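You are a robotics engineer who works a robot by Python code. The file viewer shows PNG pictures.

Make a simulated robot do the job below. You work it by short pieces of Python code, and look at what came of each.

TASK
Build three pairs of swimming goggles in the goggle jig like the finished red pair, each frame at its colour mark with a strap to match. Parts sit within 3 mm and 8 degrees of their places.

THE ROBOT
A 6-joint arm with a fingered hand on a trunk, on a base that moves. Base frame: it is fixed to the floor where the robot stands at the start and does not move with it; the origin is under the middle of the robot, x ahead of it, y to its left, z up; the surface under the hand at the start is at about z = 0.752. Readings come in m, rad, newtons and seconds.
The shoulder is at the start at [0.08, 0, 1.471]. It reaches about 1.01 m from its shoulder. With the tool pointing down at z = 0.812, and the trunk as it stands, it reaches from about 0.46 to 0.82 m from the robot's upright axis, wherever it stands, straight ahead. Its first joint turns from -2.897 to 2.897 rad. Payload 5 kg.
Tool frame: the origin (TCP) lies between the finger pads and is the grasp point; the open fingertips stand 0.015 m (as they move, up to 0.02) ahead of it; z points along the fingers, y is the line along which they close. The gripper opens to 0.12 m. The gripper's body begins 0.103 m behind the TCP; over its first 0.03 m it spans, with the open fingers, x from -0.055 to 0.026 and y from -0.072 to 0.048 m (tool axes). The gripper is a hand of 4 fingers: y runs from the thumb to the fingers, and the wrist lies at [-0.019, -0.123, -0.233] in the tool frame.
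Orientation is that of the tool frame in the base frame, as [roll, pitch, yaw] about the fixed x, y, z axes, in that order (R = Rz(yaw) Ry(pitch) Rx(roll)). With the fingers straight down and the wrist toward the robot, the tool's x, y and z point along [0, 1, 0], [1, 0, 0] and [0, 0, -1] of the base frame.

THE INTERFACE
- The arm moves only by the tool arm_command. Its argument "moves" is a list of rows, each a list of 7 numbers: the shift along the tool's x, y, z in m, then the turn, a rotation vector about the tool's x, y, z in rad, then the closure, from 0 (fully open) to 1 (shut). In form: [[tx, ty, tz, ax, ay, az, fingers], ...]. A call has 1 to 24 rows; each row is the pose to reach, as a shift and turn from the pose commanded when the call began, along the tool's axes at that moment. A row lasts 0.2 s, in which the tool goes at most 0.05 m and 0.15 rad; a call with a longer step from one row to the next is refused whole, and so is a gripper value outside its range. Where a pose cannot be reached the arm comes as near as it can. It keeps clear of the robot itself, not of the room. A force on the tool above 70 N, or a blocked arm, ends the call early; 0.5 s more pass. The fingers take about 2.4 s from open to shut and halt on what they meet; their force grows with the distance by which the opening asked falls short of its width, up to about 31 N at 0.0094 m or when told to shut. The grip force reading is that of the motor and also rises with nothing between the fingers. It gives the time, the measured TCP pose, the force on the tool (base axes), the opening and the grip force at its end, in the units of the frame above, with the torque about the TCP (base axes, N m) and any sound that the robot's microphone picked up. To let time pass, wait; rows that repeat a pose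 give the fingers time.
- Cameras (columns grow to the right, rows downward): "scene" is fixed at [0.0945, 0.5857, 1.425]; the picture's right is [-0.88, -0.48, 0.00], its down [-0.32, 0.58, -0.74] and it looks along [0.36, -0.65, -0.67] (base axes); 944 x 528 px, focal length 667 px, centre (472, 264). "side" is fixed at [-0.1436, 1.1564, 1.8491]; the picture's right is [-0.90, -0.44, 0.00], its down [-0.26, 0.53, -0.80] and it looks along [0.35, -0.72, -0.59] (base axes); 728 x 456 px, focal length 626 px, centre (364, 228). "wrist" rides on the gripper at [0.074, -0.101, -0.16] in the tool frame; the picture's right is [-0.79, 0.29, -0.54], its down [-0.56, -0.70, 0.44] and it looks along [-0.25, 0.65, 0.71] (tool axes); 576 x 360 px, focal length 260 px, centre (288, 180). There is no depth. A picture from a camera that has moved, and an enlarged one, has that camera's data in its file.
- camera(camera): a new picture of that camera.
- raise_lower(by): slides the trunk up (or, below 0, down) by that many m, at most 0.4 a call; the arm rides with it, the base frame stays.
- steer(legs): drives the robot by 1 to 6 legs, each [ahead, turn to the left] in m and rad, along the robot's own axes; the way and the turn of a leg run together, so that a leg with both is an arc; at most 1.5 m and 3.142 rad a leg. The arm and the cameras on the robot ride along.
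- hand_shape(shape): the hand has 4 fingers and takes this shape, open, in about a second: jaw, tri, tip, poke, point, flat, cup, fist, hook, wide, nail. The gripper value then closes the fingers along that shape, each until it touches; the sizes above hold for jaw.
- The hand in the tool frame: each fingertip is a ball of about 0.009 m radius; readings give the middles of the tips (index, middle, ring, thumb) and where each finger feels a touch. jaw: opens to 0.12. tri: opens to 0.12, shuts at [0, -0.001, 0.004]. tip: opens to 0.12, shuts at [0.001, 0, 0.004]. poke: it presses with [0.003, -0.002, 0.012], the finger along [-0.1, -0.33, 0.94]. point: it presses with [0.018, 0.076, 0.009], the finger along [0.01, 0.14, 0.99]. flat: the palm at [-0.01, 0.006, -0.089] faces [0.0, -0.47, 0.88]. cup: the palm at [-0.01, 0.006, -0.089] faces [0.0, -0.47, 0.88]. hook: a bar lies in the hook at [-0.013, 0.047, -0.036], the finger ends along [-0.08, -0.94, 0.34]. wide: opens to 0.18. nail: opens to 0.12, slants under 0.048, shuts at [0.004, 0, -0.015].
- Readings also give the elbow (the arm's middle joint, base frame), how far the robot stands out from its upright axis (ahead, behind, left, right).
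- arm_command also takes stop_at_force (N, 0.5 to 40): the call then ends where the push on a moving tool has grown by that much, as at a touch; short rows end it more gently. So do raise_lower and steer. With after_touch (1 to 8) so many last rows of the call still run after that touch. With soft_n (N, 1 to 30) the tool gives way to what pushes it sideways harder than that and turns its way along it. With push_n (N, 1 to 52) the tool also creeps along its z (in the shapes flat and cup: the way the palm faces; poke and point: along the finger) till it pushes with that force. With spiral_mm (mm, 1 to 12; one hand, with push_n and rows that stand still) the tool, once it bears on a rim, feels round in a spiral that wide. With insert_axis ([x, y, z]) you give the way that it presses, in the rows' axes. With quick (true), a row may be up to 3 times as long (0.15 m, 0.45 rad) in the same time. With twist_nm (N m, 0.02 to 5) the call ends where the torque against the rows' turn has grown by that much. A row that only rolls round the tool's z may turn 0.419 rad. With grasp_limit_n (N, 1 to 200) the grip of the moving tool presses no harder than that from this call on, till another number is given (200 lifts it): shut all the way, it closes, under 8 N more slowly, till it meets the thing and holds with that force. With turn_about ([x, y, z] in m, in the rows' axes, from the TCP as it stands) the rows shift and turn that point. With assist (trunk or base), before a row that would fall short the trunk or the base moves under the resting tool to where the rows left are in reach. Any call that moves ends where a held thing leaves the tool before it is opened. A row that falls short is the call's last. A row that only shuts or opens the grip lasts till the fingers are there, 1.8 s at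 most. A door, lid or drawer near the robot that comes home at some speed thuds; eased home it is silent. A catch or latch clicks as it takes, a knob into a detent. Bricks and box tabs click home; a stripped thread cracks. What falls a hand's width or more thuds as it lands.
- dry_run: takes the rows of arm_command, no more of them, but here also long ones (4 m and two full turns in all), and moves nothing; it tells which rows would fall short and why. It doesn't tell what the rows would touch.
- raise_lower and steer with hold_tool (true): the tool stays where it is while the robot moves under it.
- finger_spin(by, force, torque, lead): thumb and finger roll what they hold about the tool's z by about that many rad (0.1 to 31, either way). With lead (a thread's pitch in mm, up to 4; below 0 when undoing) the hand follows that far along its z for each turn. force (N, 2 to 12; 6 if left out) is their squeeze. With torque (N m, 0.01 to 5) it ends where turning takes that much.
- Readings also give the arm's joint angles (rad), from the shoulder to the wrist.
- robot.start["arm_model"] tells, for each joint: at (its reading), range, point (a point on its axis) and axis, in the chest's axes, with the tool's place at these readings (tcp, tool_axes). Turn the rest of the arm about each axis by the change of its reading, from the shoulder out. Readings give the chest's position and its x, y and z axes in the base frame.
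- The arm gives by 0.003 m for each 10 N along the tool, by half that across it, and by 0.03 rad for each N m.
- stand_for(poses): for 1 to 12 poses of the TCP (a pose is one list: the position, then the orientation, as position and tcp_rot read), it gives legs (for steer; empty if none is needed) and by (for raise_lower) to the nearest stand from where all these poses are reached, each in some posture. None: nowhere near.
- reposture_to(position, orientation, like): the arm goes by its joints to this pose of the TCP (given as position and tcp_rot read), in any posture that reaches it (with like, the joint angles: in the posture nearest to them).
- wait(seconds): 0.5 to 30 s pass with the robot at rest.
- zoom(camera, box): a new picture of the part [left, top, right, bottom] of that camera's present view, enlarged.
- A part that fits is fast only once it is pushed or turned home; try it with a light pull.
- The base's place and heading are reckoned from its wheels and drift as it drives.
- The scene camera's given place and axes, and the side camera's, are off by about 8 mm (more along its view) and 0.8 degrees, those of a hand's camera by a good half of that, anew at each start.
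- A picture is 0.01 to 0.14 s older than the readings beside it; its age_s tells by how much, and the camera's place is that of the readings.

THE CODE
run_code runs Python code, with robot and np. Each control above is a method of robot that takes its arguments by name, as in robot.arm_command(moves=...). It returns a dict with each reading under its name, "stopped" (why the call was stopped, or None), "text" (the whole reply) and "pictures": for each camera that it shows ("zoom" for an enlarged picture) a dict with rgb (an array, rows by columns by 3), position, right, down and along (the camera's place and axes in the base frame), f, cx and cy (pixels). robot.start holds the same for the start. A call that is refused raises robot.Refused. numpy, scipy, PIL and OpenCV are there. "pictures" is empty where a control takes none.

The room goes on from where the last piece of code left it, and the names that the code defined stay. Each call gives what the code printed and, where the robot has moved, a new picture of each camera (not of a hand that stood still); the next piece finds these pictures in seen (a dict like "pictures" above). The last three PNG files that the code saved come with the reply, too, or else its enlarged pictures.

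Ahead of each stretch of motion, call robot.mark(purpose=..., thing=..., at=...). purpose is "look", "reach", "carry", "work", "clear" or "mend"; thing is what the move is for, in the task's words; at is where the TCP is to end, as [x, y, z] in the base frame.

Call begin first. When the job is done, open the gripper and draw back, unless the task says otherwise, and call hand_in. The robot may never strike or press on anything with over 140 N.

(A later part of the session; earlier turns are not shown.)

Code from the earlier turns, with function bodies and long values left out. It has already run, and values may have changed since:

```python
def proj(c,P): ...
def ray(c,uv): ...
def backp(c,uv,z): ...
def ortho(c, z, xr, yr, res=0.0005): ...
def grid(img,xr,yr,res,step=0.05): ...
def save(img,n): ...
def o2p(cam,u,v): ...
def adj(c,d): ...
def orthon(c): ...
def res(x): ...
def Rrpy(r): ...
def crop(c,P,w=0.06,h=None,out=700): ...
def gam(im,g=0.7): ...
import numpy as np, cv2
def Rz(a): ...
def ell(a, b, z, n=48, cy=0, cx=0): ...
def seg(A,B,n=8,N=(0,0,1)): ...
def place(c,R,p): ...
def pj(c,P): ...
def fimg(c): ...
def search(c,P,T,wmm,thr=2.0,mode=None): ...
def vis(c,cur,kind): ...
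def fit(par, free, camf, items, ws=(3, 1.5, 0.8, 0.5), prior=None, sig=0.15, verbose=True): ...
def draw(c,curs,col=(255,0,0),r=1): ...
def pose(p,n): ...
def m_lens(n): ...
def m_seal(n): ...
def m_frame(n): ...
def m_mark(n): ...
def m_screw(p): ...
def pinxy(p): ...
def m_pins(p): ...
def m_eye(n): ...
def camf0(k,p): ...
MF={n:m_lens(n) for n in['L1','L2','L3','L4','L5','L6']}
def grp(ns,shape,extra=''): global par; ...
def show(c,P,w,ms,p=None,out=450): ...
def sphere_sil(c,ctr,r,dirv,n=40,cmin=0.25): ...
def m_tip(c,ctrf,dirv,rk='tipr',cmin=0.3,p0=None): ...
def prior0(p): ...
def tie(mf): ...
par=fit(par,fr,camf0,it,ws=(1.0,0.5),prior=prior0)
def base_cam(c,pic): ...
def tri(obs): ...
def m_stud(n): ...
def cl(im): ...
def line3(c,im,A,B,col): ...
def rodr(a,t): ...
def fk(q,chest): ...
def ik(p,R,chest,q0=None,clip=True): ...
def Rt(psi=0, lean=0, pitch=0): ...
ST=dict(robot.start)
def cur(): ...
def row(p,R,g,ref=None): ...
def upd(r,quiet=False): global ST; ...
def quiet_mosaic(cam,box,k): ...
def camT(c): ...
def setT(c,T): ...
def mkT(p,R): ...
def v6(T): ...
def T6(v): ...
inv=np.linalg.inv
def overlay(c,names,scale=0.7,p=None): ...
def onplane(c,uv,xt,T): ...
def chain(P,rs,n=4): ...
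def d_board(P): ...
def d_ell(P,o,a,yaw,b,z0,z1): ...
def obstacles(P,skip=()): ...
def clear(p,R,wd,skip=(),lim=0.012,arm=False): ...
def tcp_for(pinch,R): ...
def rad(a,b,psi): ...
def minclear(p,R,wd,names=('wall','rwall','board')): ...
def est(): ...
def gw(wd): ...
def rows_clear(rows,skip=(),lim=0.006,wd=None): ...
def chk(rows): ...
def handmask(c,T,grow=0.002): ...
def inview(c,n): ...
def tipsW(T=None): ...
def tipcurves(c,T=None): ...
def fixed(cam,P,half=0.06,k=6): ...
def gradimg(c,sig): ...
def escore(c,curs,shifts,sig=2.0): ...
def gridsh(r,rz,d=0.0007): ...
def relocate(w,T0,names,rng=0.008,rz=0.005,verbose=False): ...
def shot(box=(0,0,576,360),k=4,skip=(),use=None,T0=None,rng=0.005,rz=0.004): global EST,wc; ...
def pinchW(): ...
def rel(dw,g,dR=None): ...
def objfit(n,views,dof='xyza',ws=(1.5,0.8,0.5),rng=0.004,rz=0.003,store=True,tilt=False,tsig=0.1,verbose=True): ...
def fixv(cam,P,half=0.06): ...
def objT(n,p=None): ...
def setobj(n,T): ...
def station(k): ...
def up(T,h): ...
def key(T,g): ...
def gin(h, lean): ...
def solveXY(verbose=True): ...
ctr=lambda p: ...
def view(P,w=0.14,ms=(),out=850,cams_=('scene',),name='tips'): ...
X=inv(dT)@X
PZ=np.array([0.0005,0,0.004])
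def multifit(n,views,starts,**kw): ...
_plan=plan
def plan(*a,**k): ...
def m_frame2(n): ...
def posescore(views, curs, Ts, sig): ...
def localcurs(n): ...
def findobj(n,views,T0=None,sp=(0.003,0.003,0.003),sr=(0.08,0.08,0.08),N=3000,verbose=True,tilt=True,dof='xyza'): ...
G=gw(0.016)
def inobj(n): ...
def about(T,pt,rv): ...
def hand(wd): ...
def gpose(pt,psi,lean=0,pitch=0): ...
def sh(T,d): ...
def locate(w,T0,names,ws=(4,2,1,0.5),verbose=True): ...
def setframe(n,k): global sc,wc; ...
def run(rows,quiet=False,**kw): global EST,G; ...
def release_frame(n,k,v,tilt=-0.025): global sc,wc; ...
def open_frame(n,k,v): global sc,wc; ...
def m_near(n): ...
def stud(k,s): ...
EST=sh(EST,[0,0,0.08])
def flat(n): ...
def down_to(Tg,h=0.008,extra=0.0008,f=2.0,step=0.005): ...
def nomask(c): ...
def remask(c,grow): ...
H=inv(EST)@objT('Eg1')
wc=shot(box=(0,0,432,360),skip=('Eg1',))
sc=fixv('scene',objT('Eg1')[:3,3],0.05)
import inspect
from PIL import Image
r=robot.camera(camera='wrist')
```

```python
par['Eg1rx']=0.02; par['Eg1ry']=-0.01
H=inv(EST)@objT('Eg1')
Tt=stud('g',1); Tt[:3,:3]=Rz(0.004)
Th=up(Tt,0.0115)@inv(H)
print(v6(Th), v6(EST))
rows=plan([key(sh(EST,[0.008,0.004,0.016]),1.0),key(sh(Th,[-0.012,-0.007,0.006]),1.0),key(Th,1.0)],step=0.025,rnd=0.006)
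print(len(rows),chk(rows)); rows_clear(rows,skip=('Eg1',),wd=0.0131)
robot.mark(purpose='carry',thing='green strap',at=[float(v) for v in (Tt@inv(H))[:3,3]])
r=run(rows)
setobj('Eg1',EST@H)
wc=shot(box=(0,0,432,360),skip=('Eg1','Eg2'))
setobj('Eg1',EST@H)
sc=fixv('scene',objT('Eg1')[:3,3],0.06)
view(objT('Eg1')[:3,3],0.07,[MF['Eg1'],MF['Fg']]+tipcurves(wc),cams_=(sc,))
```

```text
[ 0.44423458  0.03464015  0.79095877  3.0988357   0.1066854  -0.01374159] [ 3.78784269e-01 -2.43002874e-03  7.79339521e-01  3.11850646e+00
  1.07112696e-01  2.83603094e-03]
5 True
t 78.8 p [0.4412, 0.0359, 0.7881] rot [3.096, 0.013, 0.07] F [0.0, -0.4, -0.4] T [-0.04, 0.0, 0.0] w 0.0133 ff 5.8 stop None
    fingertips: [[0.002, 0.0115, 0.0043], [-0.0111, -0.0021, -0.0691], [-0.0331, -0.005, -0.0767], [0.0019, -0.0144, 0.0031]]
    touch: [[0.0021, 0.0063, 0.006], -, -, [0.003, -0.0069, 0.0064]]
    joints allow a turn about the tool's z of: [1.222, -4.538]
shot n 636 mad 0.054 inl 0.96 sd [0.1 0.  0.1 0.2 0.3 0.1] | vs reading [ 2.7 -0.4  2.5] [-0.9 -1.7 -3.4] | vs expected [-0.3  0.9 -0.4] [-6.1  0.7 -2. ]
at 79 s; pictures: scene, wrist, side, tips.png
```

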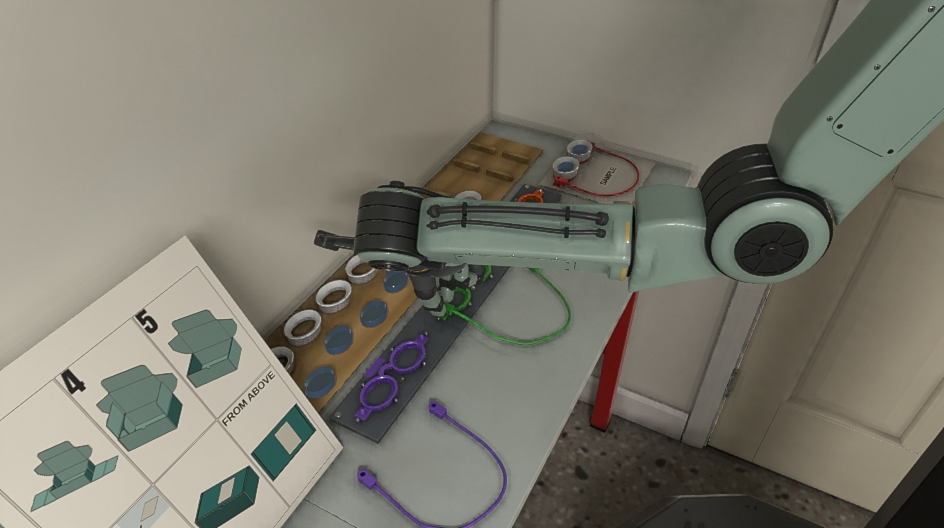

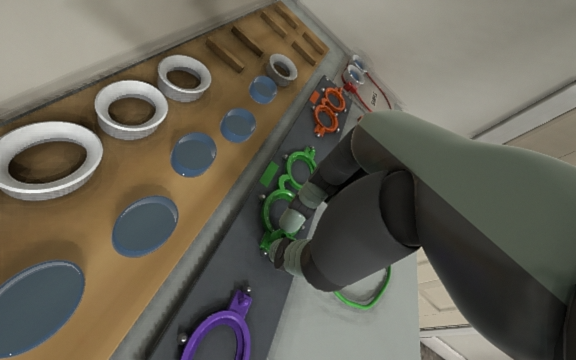

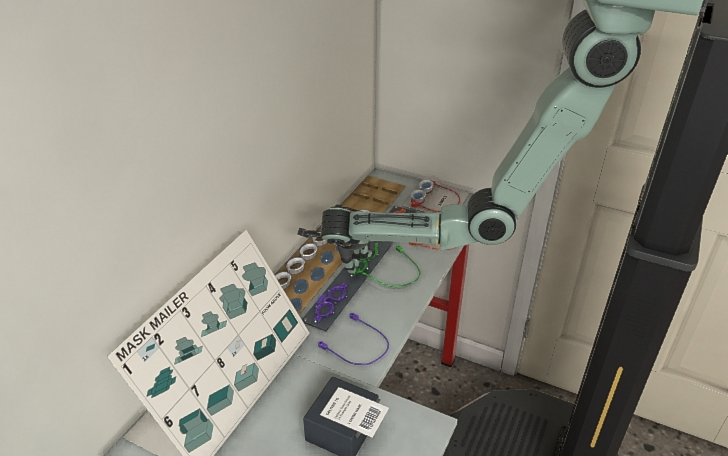

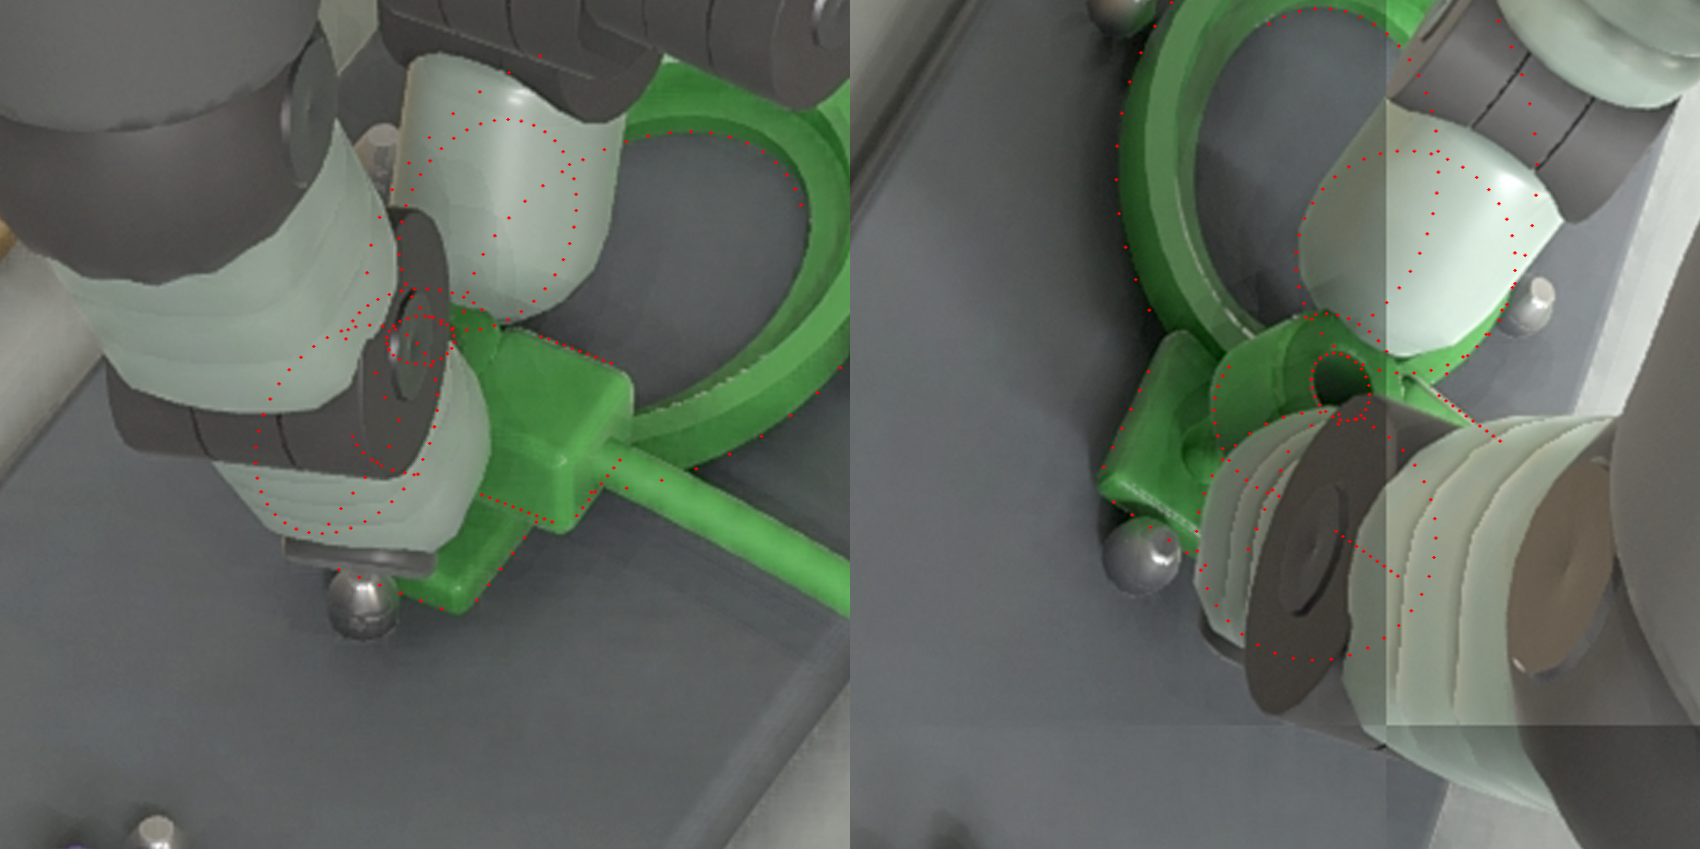

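```python
T0=objT('Eg1')
p=objfit('Eg1',[remask(wc,0.0005),remask(sc,0.0005)],rng=0,ws=(0.8,0.5),tilt=True,tsig=0.04,store=False)
p=objfit('Fg',[wc,sc],rng=0,ws=(0.8,0.5),store=False)
print(objT('Eg1')[:3,3], stud('g',1)[:3,3])
print({k:round(v,4) for k,v in par.items() if k[0] in 'JP'})
inobj('Eg1')
```

```text
Eg1 n 34 mad 0.029 inl 1.00 x=0.4472(+0.9,sd0.6) y=0.0365(+1.0,sd1.1) z=0.7757(+1.9,sd1.5) a=-0.0342(-36.2,sd20.3) rx=-0.0222(-16.1,sd28.1) ry=-0.0340(-34.7,sd17.3)
Fg n 68 mad 0.049 inl 0.96 x=0.4477(-0.0,sd0.0) y=-0.0337(-0.5,sd0.1) z=0.7593(-0.3,sd0.1) a=0.0115(-3.2,sd0.6)
[0.44635775 0.03549677 0.77379226] [0.44669131 0.03472243 0.76266833]
{'Ja': np.float64(0.0029), 'Jx': np.float64(0.4476), 'Jy': np.float64(-0.0339), 'Jz': np.float64(0.7593), 'Jd': np.float64(0.1899), 'Px': np.float64(0.0247), 'Py': np.float64(0.033), 'Pex': 0, 'Pey': np.float64(0.0787), 'Pcx': np.float64(-0.013), 'Pr': 0.0014, 'Ph': np.float64(0.0051)}
 tips in Eg1 [[0.3, -11.6, 12.9], [-1.5, 14.3, 13.1]] touch [ 0.  -6.5 11. ] touch [ 0.   6.7 10.1]
at 79 s; pictures: none, as the robot has not moved
```

```python
objfit('Fg',[wc,sc],rng=0,ws=(0.8,0.5),verbose=False); par['Fgz']=0.7595
e=np.array([0.4466,0.0357,0.7740]); s_=stud('g',1)[:3,3]; d=s_-e; print(d)
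robot.mark(purpose='work',thing='green strap',at=[float(v) for v in EST[:3,3]+d])
rows=[rel([d[0],d[1],-0.0015],1.0)]+[rel([d[0],d[1],z],1.0) for z in (-0.004,-0.0065,-0.009,-0.011,d[2]-0.0015)]
p0=EST[:3,3].copy()
r=run(rows,stop_at_force=5)
print('went',(EST[:3,3]-p0)*1000)
wc=shot(box=(0,0,432,360),skip=('Eg1','Eg2','Fg'))
setobj('Eg1',EST@H)
sc=fixv('scene',objT('Eg1')[:3,3],0.06)
print(objT('Eg1')[:3,3]-s_)
view(objT('Eg1')[:3,3],0.07,[MF['Eg1'],MF['Fg']]+tipcurves(wc),cams_=(sc,))
```

```text
[ 0.00028577 -0.00142772 -0.0115    ]
t 80.4 p [0.4429, 0.0323, 0.7776] rot [3.095, 0.01, 0.07] F [0.4, 0.8, 3.1] T [0.02, -0.01, 0.0] w 0.0131 ff 6.2 stop None
    fingertips: [[0.002, 0.0115, 0.0043], [-0.0111, -0.0021, -0.0691], [-0.0331, -0.005, -0.0767], [0.0019, -0.0144, 0.0031]]
    touch: [[0.0026, 0.0056, 0.0047], -, -, [0.0019, -0.0064, 0.0054]]
    joints allow a turn about the tool's z of: [1.222, -4.363]
went [  0.28577207  -1.42771668 -13.        ]
shot n 583 mad 0.053 inl 0.95 sd [0.1 0.  0.1 0.2 0.3 0.1] | vs reading [1.5 0.7 1.8] [ 1.1 -1.2 -3.4] | vs expected [ 0.2 -1.1  1.8] [ 1.2 -2.6  0.1]
[ 3.01806088e-05 -1.26317449e-03  9.16576963e-05]
at 80 s; pictures: scene, wrist, side, tips.png
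```

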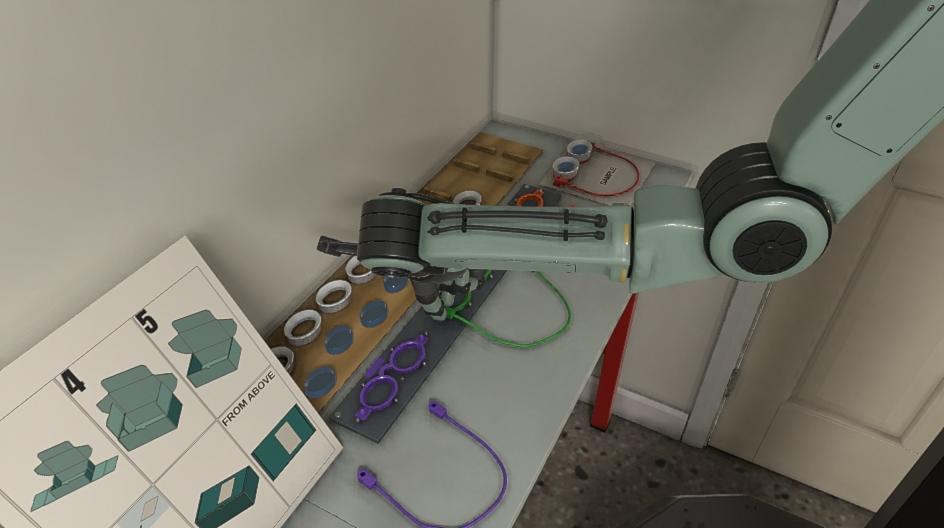

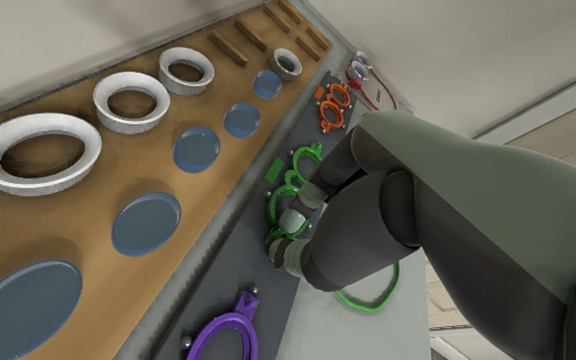

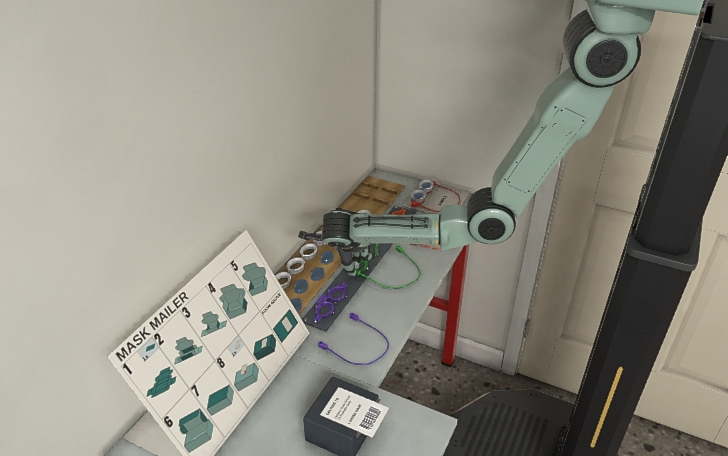

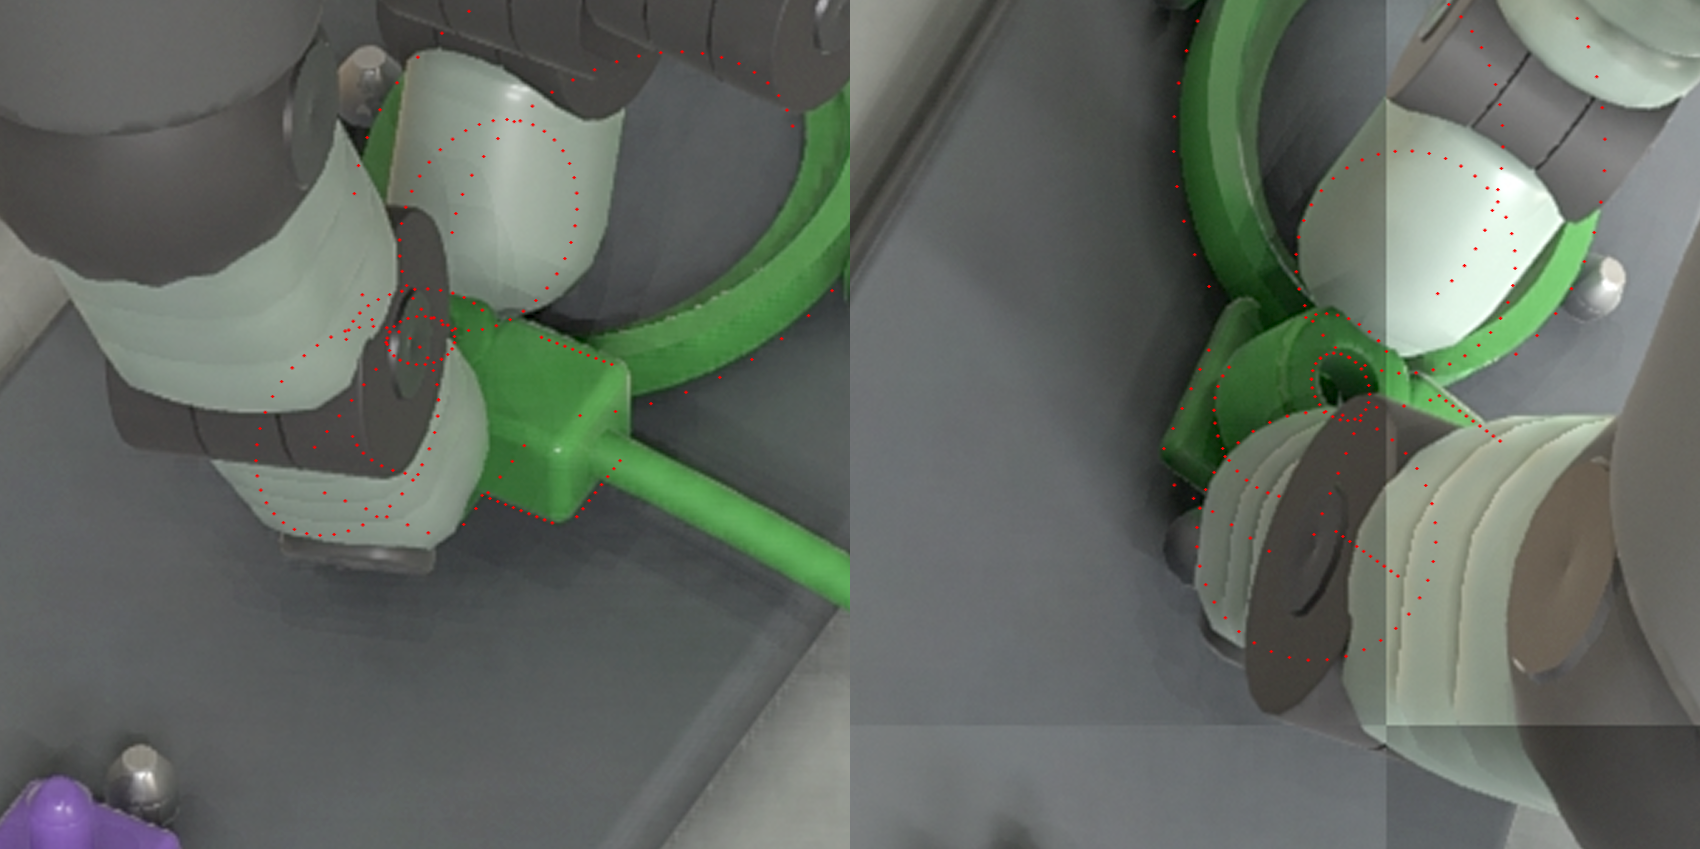

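```python
p=objfit('Fg',[wc,sc],rng=0,ws=(0.8,0.5),store=False)
p=objfit('Eg1',[remask(wc,0.0005),remask(sc,0.0005)],rng=0.002,rz=0.002,ws=(0.8,0.5),tilt=True,tsig=0.04,store=True)
print(objT('Eg1')[:3,3]-s_); inobj('Fg')
view(objT('Eg1')[:3,3],0.05,[MF['Eg1'],MF['Fg']],cams_=(sc,))
print(ST['text'])
```

```text
Fg n 52 mad 0.050 inl 0.92 x=0.4477(+0.0,sd0.0) y=-0.0348(-1.0,sd0.1) z=0.7597(+0.2,sd0.1) a=0.0085(-3.0,sd0.9)
Eg1 n 32 mad 0.028 inl 0.97 x=0.4470(+0.1,sd0.1) y=0.0327(-0.3,sd0.2) z=0.7635(+0.9,sd0.1) a=0.0267(+24.7,sd14.2) rx=-0.0270(-22.0,sd24.2) ry=-0.0273(-25.4,sd12.0)
[ 0.00014344 -0.00161188  0.00100361]
 tips in Fg [[0.1, 55.2, 16.1], [-1.4, 81.1, 16.1]] touch [ 0.4 61.1 15.4] touch [-1.  73.  14.2]
t: 80.4
position: [0.4429, 0.0323, 0.7776]
tcp_rot: [3.095, 0.01, 0.07]
contact_force: [0.4, 0.8, 3.1]
torque: [0.02, -0.01, 0.0]
gripper_width: 0.0131
finger_force: 6.2
shape: tip
fingertips: [[0.002, 0.0115, 0.0043], [-0.0111, -0.0021, -0.0691], [-0.0331, -0.005, -0.0767], [0.0019, -0.0144, 0.0031]]
touch: [[0.0026, 0.0056, 0.0047], -, -, [0.0019, -0.0064, 0.0054]]
joint angles: [-0.347, 0.272, 0.0, 1.222, -0.663, -1.695, 1.831]
elbow: [0.1038, 0.0504, 1.0701]
joints allow a turn about the tool's z of: [1.222, -4.363]
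trunk travel left (down, up): [-0.731, 0.109]
robot x, y, heading: [-0.1162, 0.0023, -0.002]
stands out: [0.644, 0.296, 0.338, 0.338]
chest position: [-0.1176, -0.0, 1.4512]
chest axes: [[1.0, 0.0017, 0.0003], [-0.0017, 1.0, 0.0], [-0.0003, 0.0, 1.0]]
at 80 s; pictures: tips.png
```

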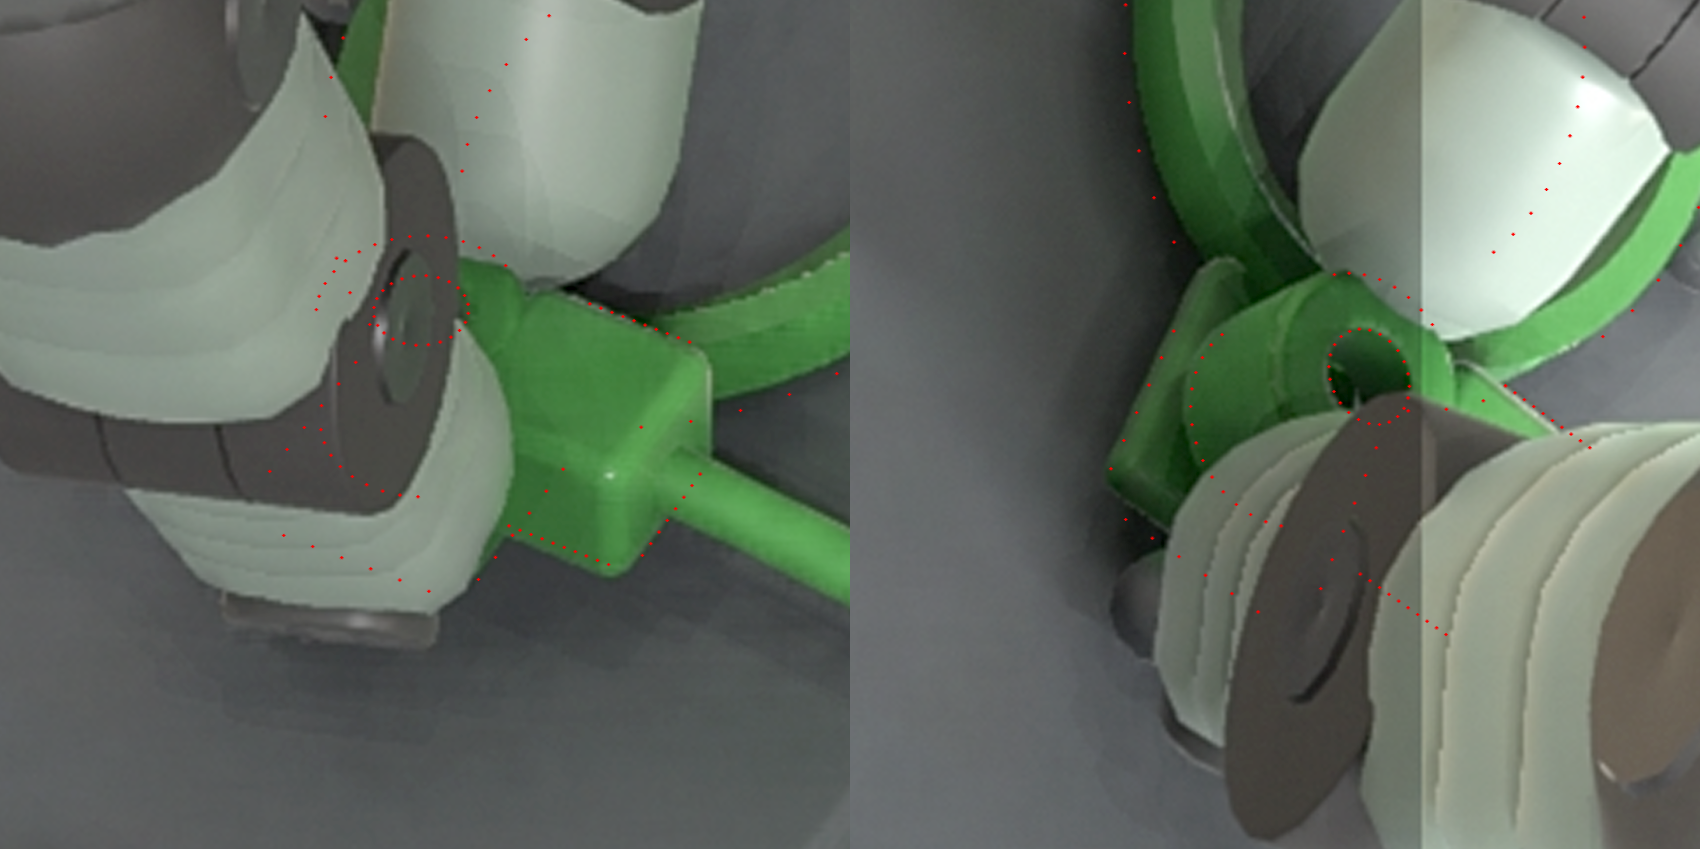

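```python
robot.mark(purpose='work',thing='green strap',at=[float(v) for v in EST[:3,3]+[0,0.0005,-0.001]])
p0=EST[:3,3].copy()
rows=[rel([0,0.0006,0],1.0)]*5
r=run(rows,push_n=12,grasp_limit_n=20)
print('went',(EST[:3,3]-p0)*1000)
print(r['text'])
wc=shot(box=(0,0,432,360),skip=('Eg1','Eg2','Fg'))
sc=fixv('scene',objT('Eg1')[:3,3],0.06)
p=objfit('Fg',[wc,sc],rng=0,ws=(0.8,0.5),store=True)
p=objfit('Eg1',[remask(wc,0.0005),remask(sc,0.0005)],rng=0.002,rz=0.002,ws=(0.8,0.5),tilt=True,tsig=0.04,store=True)
print(objT('Eg1')[:3,3]-stud('g',1)[:3,3]); inobj('Fg')
view(objT('Eg1')[:3,3],0.05,[MF['Eg1'],MF['Fg']],cams_=(sc,))
```

```text
t 81.7 p [0.4439, 0.0335, 0.7757] rot [3.097, 0.005, 0.069] F [0.7, 2.0, 11.4] T [0.03, -0.02, 0.02] w 0.0111 ff 20.3 stop None
    mean force: [-0.27, 0.69, 9.49]
    fingertips: [[0.0031, 0.0118, 0.0044], [-0.0111, -0.0021, -0.0691], [-0.0328, -0.0062, -0.078], [0.0001, -0.0124, 0.0028]]
    touch: [[0.0022, 0.0069, 0.0049], -, -, [0.0007, -0.0068, 0.0029]]
    joints allow a turn about the tool's z of: [1.222, -4.189]
    heard: snap
went [ 1.   1.2 -1.9]
t: 81.7
position: [0.4439, 0.0335, 0.7757]
tcp_rot: [3.097, 0.005, 0.069]
contact_force: [0.7, 2.0, 11.4]
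mean force: [-0.27, 0.69, 9.49]
torque: [0.03, -0.02, 0.02]
gripper_width: 0.0111
finger_force: 20.3
shape: tip
fingertips: [[0.0031, 0.0118, 0.0044], [-0.0111, -0.0021, -0.0691], [-0.0328, -0.0062, -0.078], [0.0001, -0.0124, 0.0028]]
touch: [[0.0022, 0.0069, 0.0049], -, -, [0.0007, -0.0068, 0.0029]]
joint angles: [-0.347, 0.278, 0.0, 1.206, -0.663, -1.684, 1.84]
elbow: [0.1017, 0.0472, 1.0718]
joints allow a turn about the tool's z of: [1.222, -4.189]
trunk travel left (down, up): [-0.731, 0.109]
robot x, y, heading: [-0.1162, 0.0023, -0.002]
stands out: [0.644, 0.296, 0.338, 0.338]
chest position: [-0.1183, 0.0008, 1.4523]
chest axes: [[1.0, 0.0017, 0.001], [-0.0017, 1.0, -0.0001], [-0.001, 0.0001, 1.0]]
heard: snap
shot n 577 mad 0.052 inl 0.97 sd [0.1 0.  0.1 0.2 0.3 0.1] | vs reading [2.  0.2 1.3] [-0.9 -1.3 -1.3] | vs expected [ 0.5 -0.5 -0.5] [-0.9 -1.3 -1.3]
Fg n 40 mad 0.054 inl 0.93 x=0.4479(+0.2,sd0.0) y=-0.0346(-0.9,sd0.1) z=0.7598(+0.3,sd0.1) a=0.0093(-2.2,sd1.0)
Eg1 n 32 mad 0.030 inl 1.00 x=0.4473(+0.3,sd0.1) y=0.0335(+0.8,sd0.3) z=0.7627(-0.8,sd0.1) a=0.0075(-19.2,sd23.0) rx=-0.0037(+23.3,sd31.2) ry=-0.0191(+8.2,sd16.1)
[ 3.53744958e-05  1.22318275e-04 -8.30198474e-05]
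 tips in Fg [[2.4, 56.6, 13.3], [-2.0, 80.6, 13.8]] touch [ 1.2 61.4 12.6] touch [-1.1 75.1 14. ]
at 82 s; pictures: scene, wrist, side, tips.png
```

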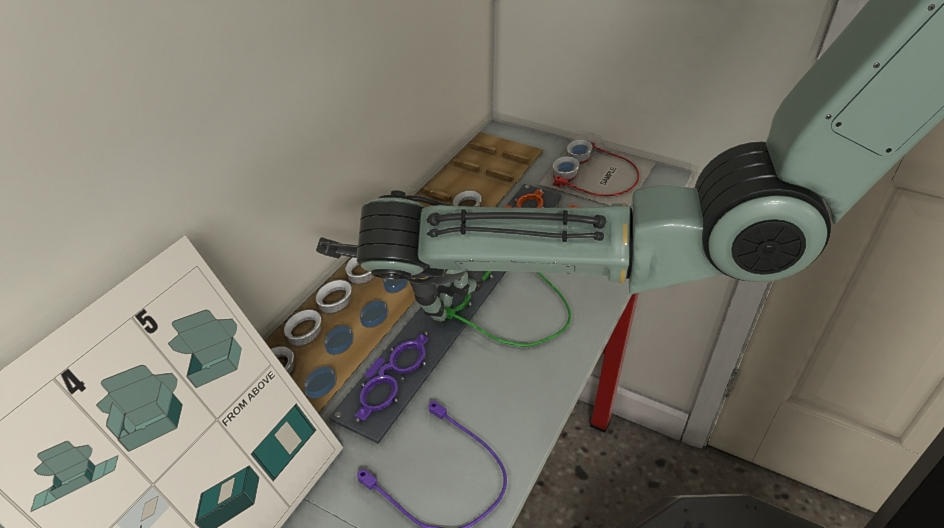

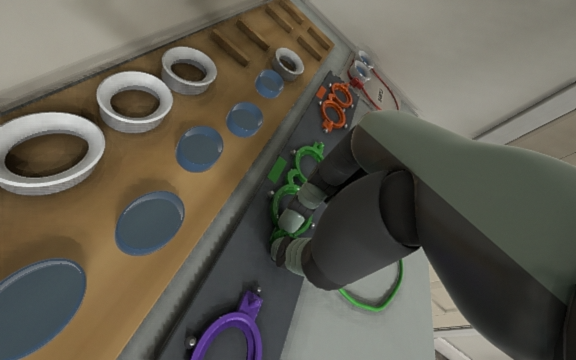

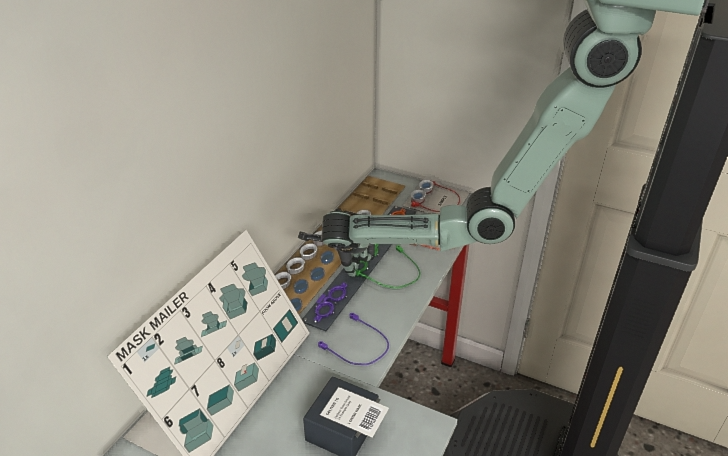

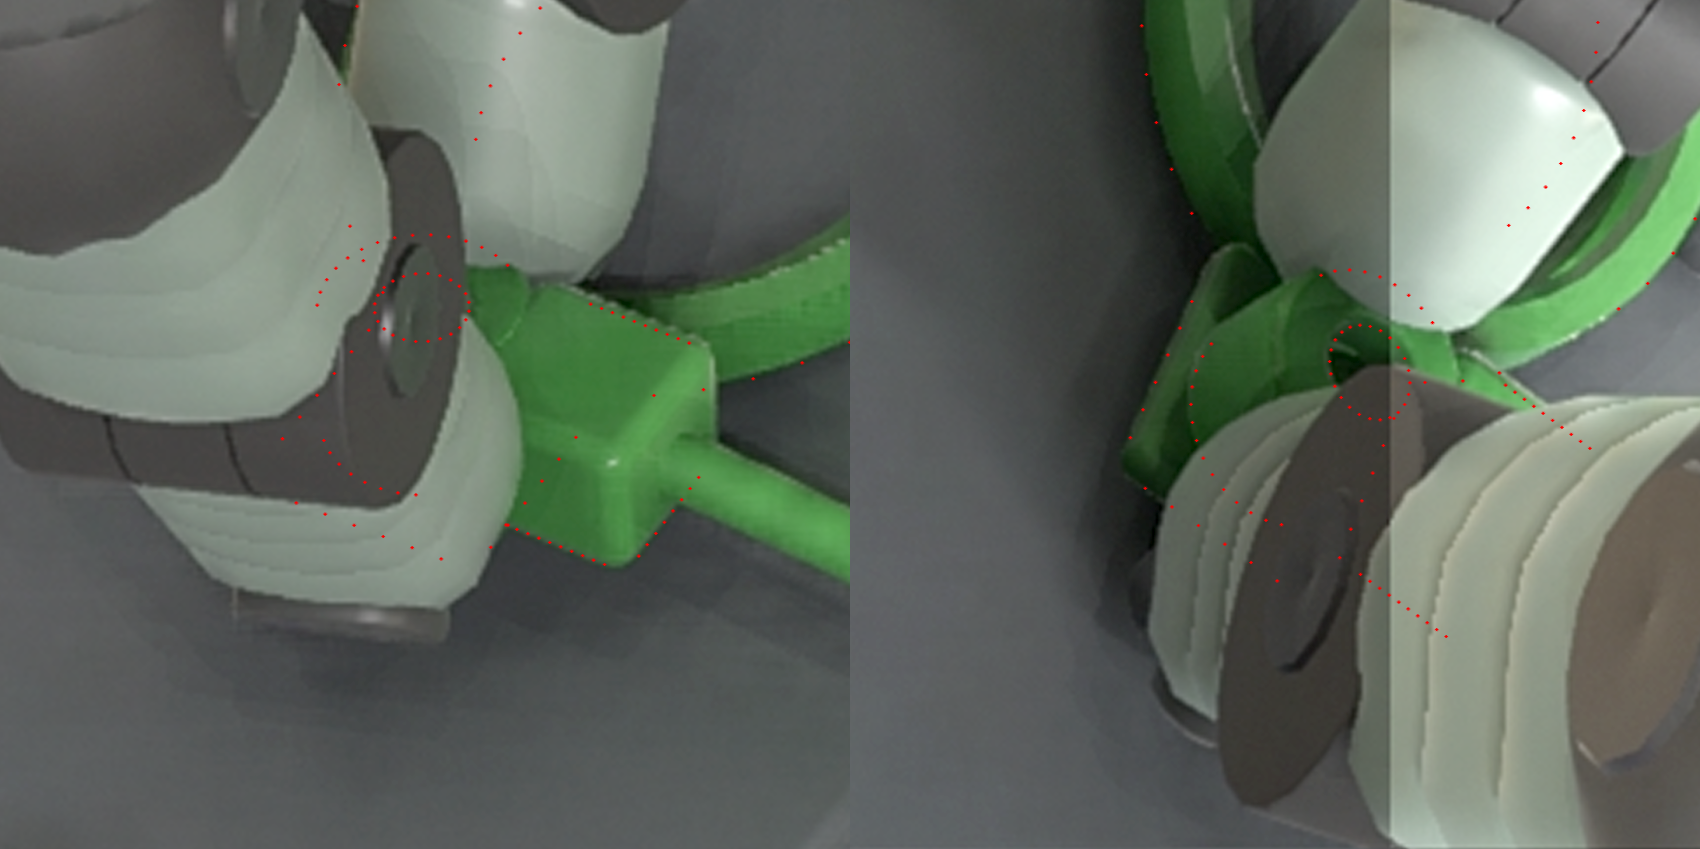

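```python
robot.mark(purpose='work',thing='green strap',at=[float(v) for v in EST[:3,3]+[0,0,0.002]])
Tf0=objT('Fg').copy(); pr0=np.array(ST['position'])
r=run([rel([0,0,0.003],1.0),rel([0,0,0.0055],1.0)],grasp_limit_n=8)
print('went',(np.array(ST['position'])-pr0)*1000)
EST[:3,3]+=[0,0,-0.003]
wc=shot(box=(0,0,432,360),skip=('Eg1','Eg2','Fg'))
sc=fixv('scene',objT('Eg1')[:3,3],0.06)
p=objfit('Fg',[wc,sc],rng=0.002,rz=0.002,ws=(0.8,0.5),tilt=True,store=False)
p=objfit('Eg1',[remask(wc,0.0005),remask(sc,0.0005)],rng=0.003,rz=0.003,ws=(0.8,0.5),tilt=True,tsig=0.04,store=False)
view(objT('Eg1')[:3,3],0.05,[MF['Eg1'],MF['Fg']],cams_=(sc,))
```

```text
t 82.5 p [0.4427, 0.0346, 0.7776] rot [3.097, 0.008, 0.069] F [0.3, -0.6, 3.6] T [-0.01, 0.01, 0.0] w 0.0101 ff 8.8 stop None
    fingertips: [[0.0022, 0.0122, 0.0045], [-0.0111, -0.0021, -0.0691], [-0.0332, -0.005, -0.0772], [0.0019, -0.0138, 0.0032]]
    touch: [[0.0031, 0.0058, 0.0054], -, -, [0.0033, -0.0066, 0.0048]]
    joints allow a turn about the tool's z of: [1.222, -4.538]
went [-1.2  1.1  1.9]
shot n 577 mad 0.051 inl 0.96 sd [0.1 0.  0.1 0.2 0.3 0.1] | vs reading [ 1.7 -0.7  1.1] [-0.8 -1.  -1.5] | vs expected [-1.6  0.1 -0.8] [-0.1  3.3 -0.2]
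Fg n 40 mad 0.046 inl 0.88 x=0.4474(-0.5,sd0.1) y=-0.0346(-0.0,sd0.2) z=0.7596(-0.1,sd0.1) a=0.0088(-0.5,sd1.7) rx=-0.0013(-1.3,sd1.5) ry=0.0103(+10.3,sd10.4)
Eg1 n 28 mad 0.031 inl 0.96 x=0.4470(-0.3,sd0.1) y=0.0332(-0.3,sd0.2) z=0.7626(-0.1,sd0.1) a=0.0011(-6.4,sd13.8) rx=-0.0049(-1.2,sd27.1) ry=0.0024(+21.5,sd12.7)
at 82 s; pictures: scene, wrist, side, tips.png
```

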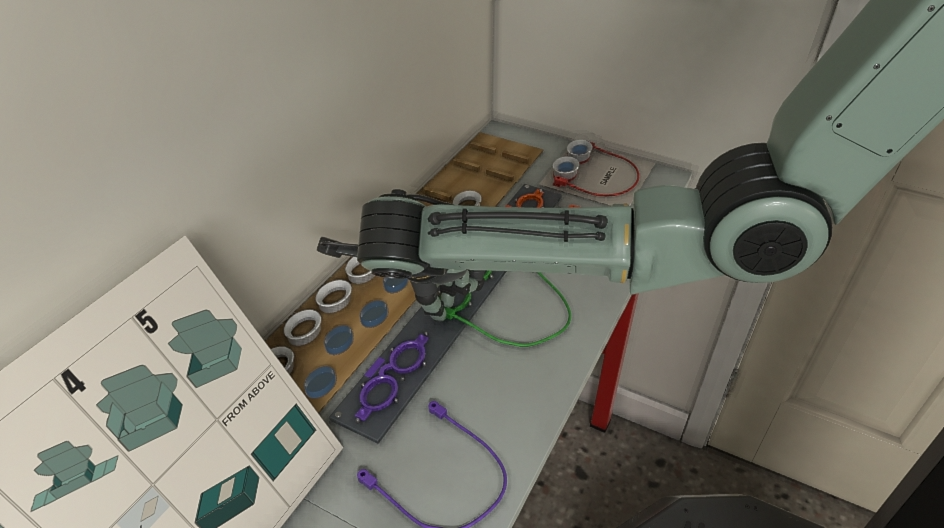

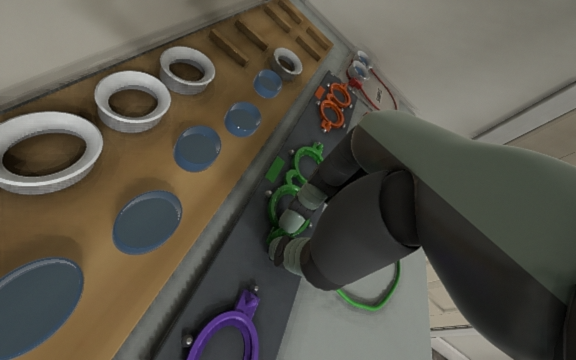

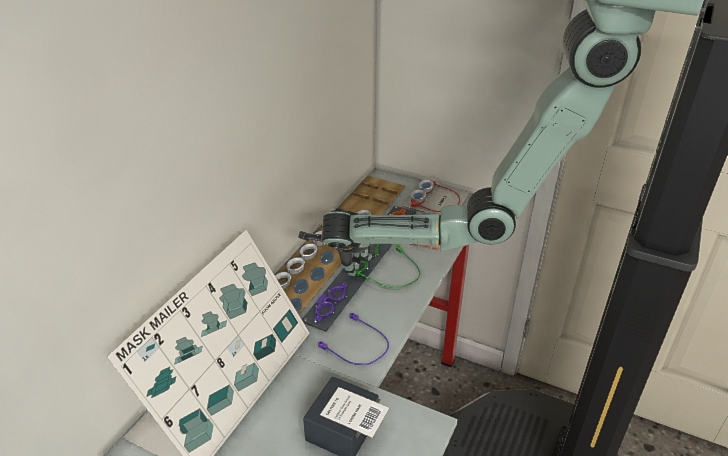

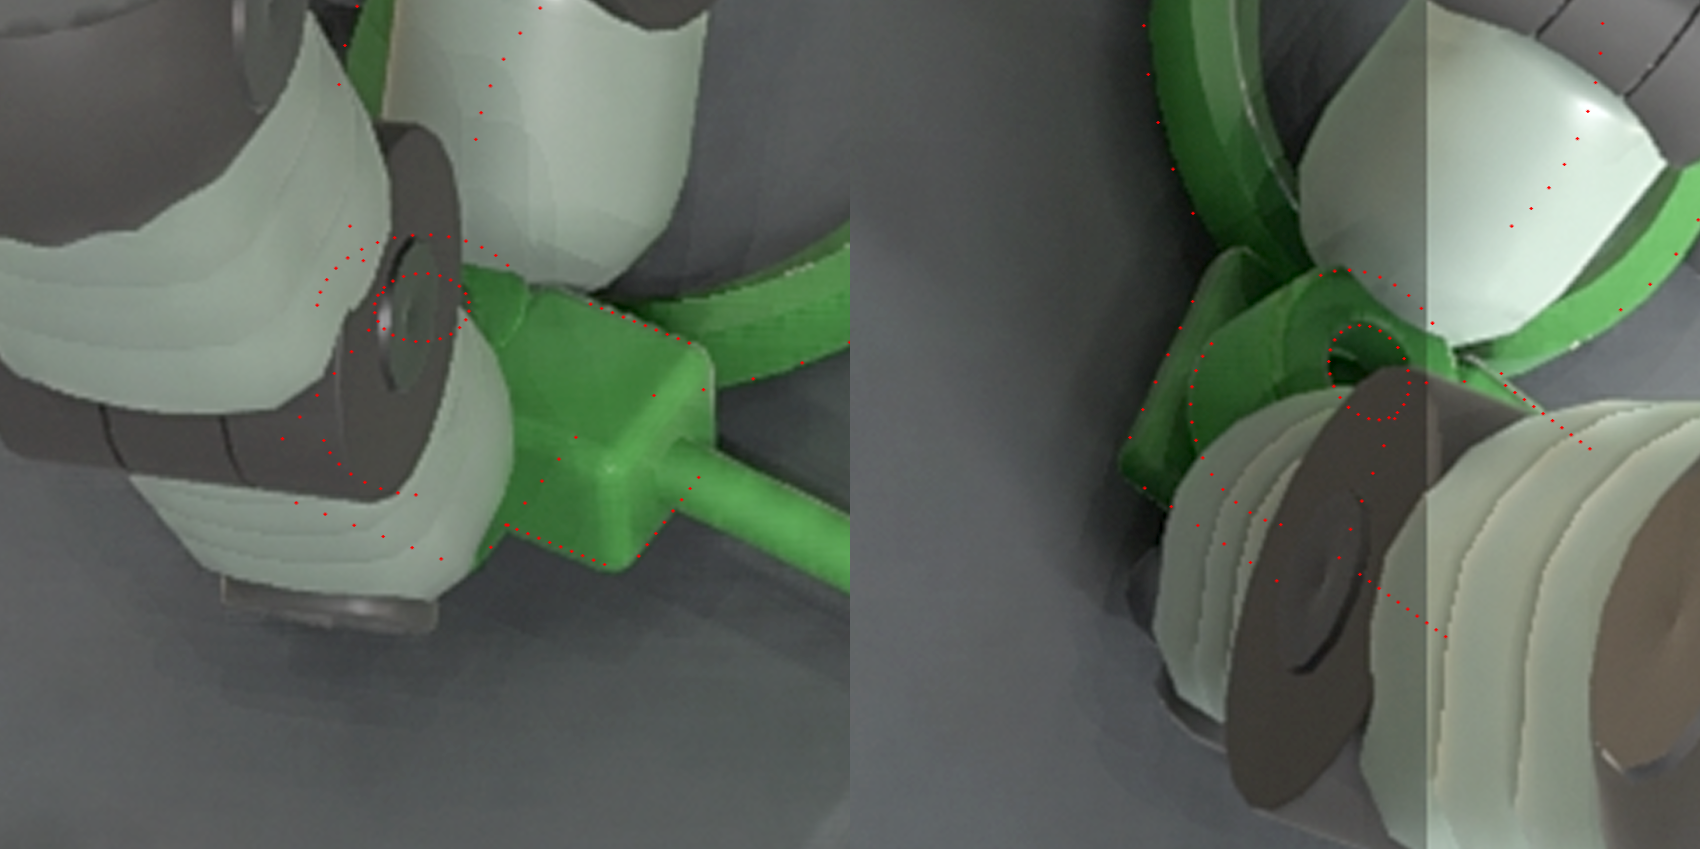

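```python
pr0=np.array(ST['position'])
r=run([rel([0,0,0.002],1.0),rel([0,0,0.004],1.0)])
print('went',(np.array(ST['position'])-pr0)*1000)
wc=shot(box=(0,0,432,360),skip=('Eg1','Eg2','Fg'))
sc=fixv('scene',objT('Eg1')[:3,3],0.06)
p=objfit('Fg',[wc,sc],rng=0.002,rz=0.002,ws=(0.8,0.5),tilt=True,store=False)
p=objfit('Eg1',[remask(wc,0.0005),remask(sc,0.0005)],rng=0.003,rz=0.003,ws=(0.8,0.5),tilt=True,tsig=0.04,store=False)
view(objT('Eg1')[:3,3],0.05,[MF['Eg1'],MF['Fg']],cams_=(sc,))
```

```text
t 83.4 p [0.4414, 0.0341, 0.7805] rot [3.097, 0.01, 0.069] F [0.1, -0.1, 0.0] T [0.02, 0.01, 0.02] w 0.0108 ff 8.3 stop None
    fingertips: [[0.002, 0.0116, 0.0044], [-0.0111, -0.0021, -0.0691], [-0.0332, -0.005, -0.0772], [0.0019, -0.0138, 0.0032]]
    touch: [[0.0039, 0.0059, 0.007], -, -, [0.0029, -0.0072, 0.0057]]
    joints allow a turn about the tool's z of: [1.222, -4.538]
went [-1.3 -0.5  2.9]
shot n 581 mad 0.052 inl 0.94 sd [0.1 0.  0.1 0.2 0.3 0.1] | vs reading [ 2.4 -0.5  0.9] [-0.8 -0.2 -1.7] | vs expected [-0.6 -0.3 -1.3] [-0.1  2.8 -0.1]
Fg n 49 mad 0.069 inl 0.98 x=0.4473(-0.6,sd0.1) y=-0.0347(-0.1,sd0.1) z=0.7605(+0.7,sd0.1) a=-0.0022(-11.5,sd0.9) rx=0.0039(+3.9,sd1.5) ry=-0.0501(-50.1,sd7.0)
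Eg1 n 34 mad 0.047 inl 0.79 x=0.4470(-0.3,sd0.1) y=0.0334(-0.1,sd0.2) z=0.7641(+1.4,sd0.1) a=0.0166(+9.1,sd17.7) rx=0.0122(+15.9,sd28.2) ry=-0.0407(-21.6,sd13.1)
at 83 s; pictures: scene, wrist, side, tips.png
```

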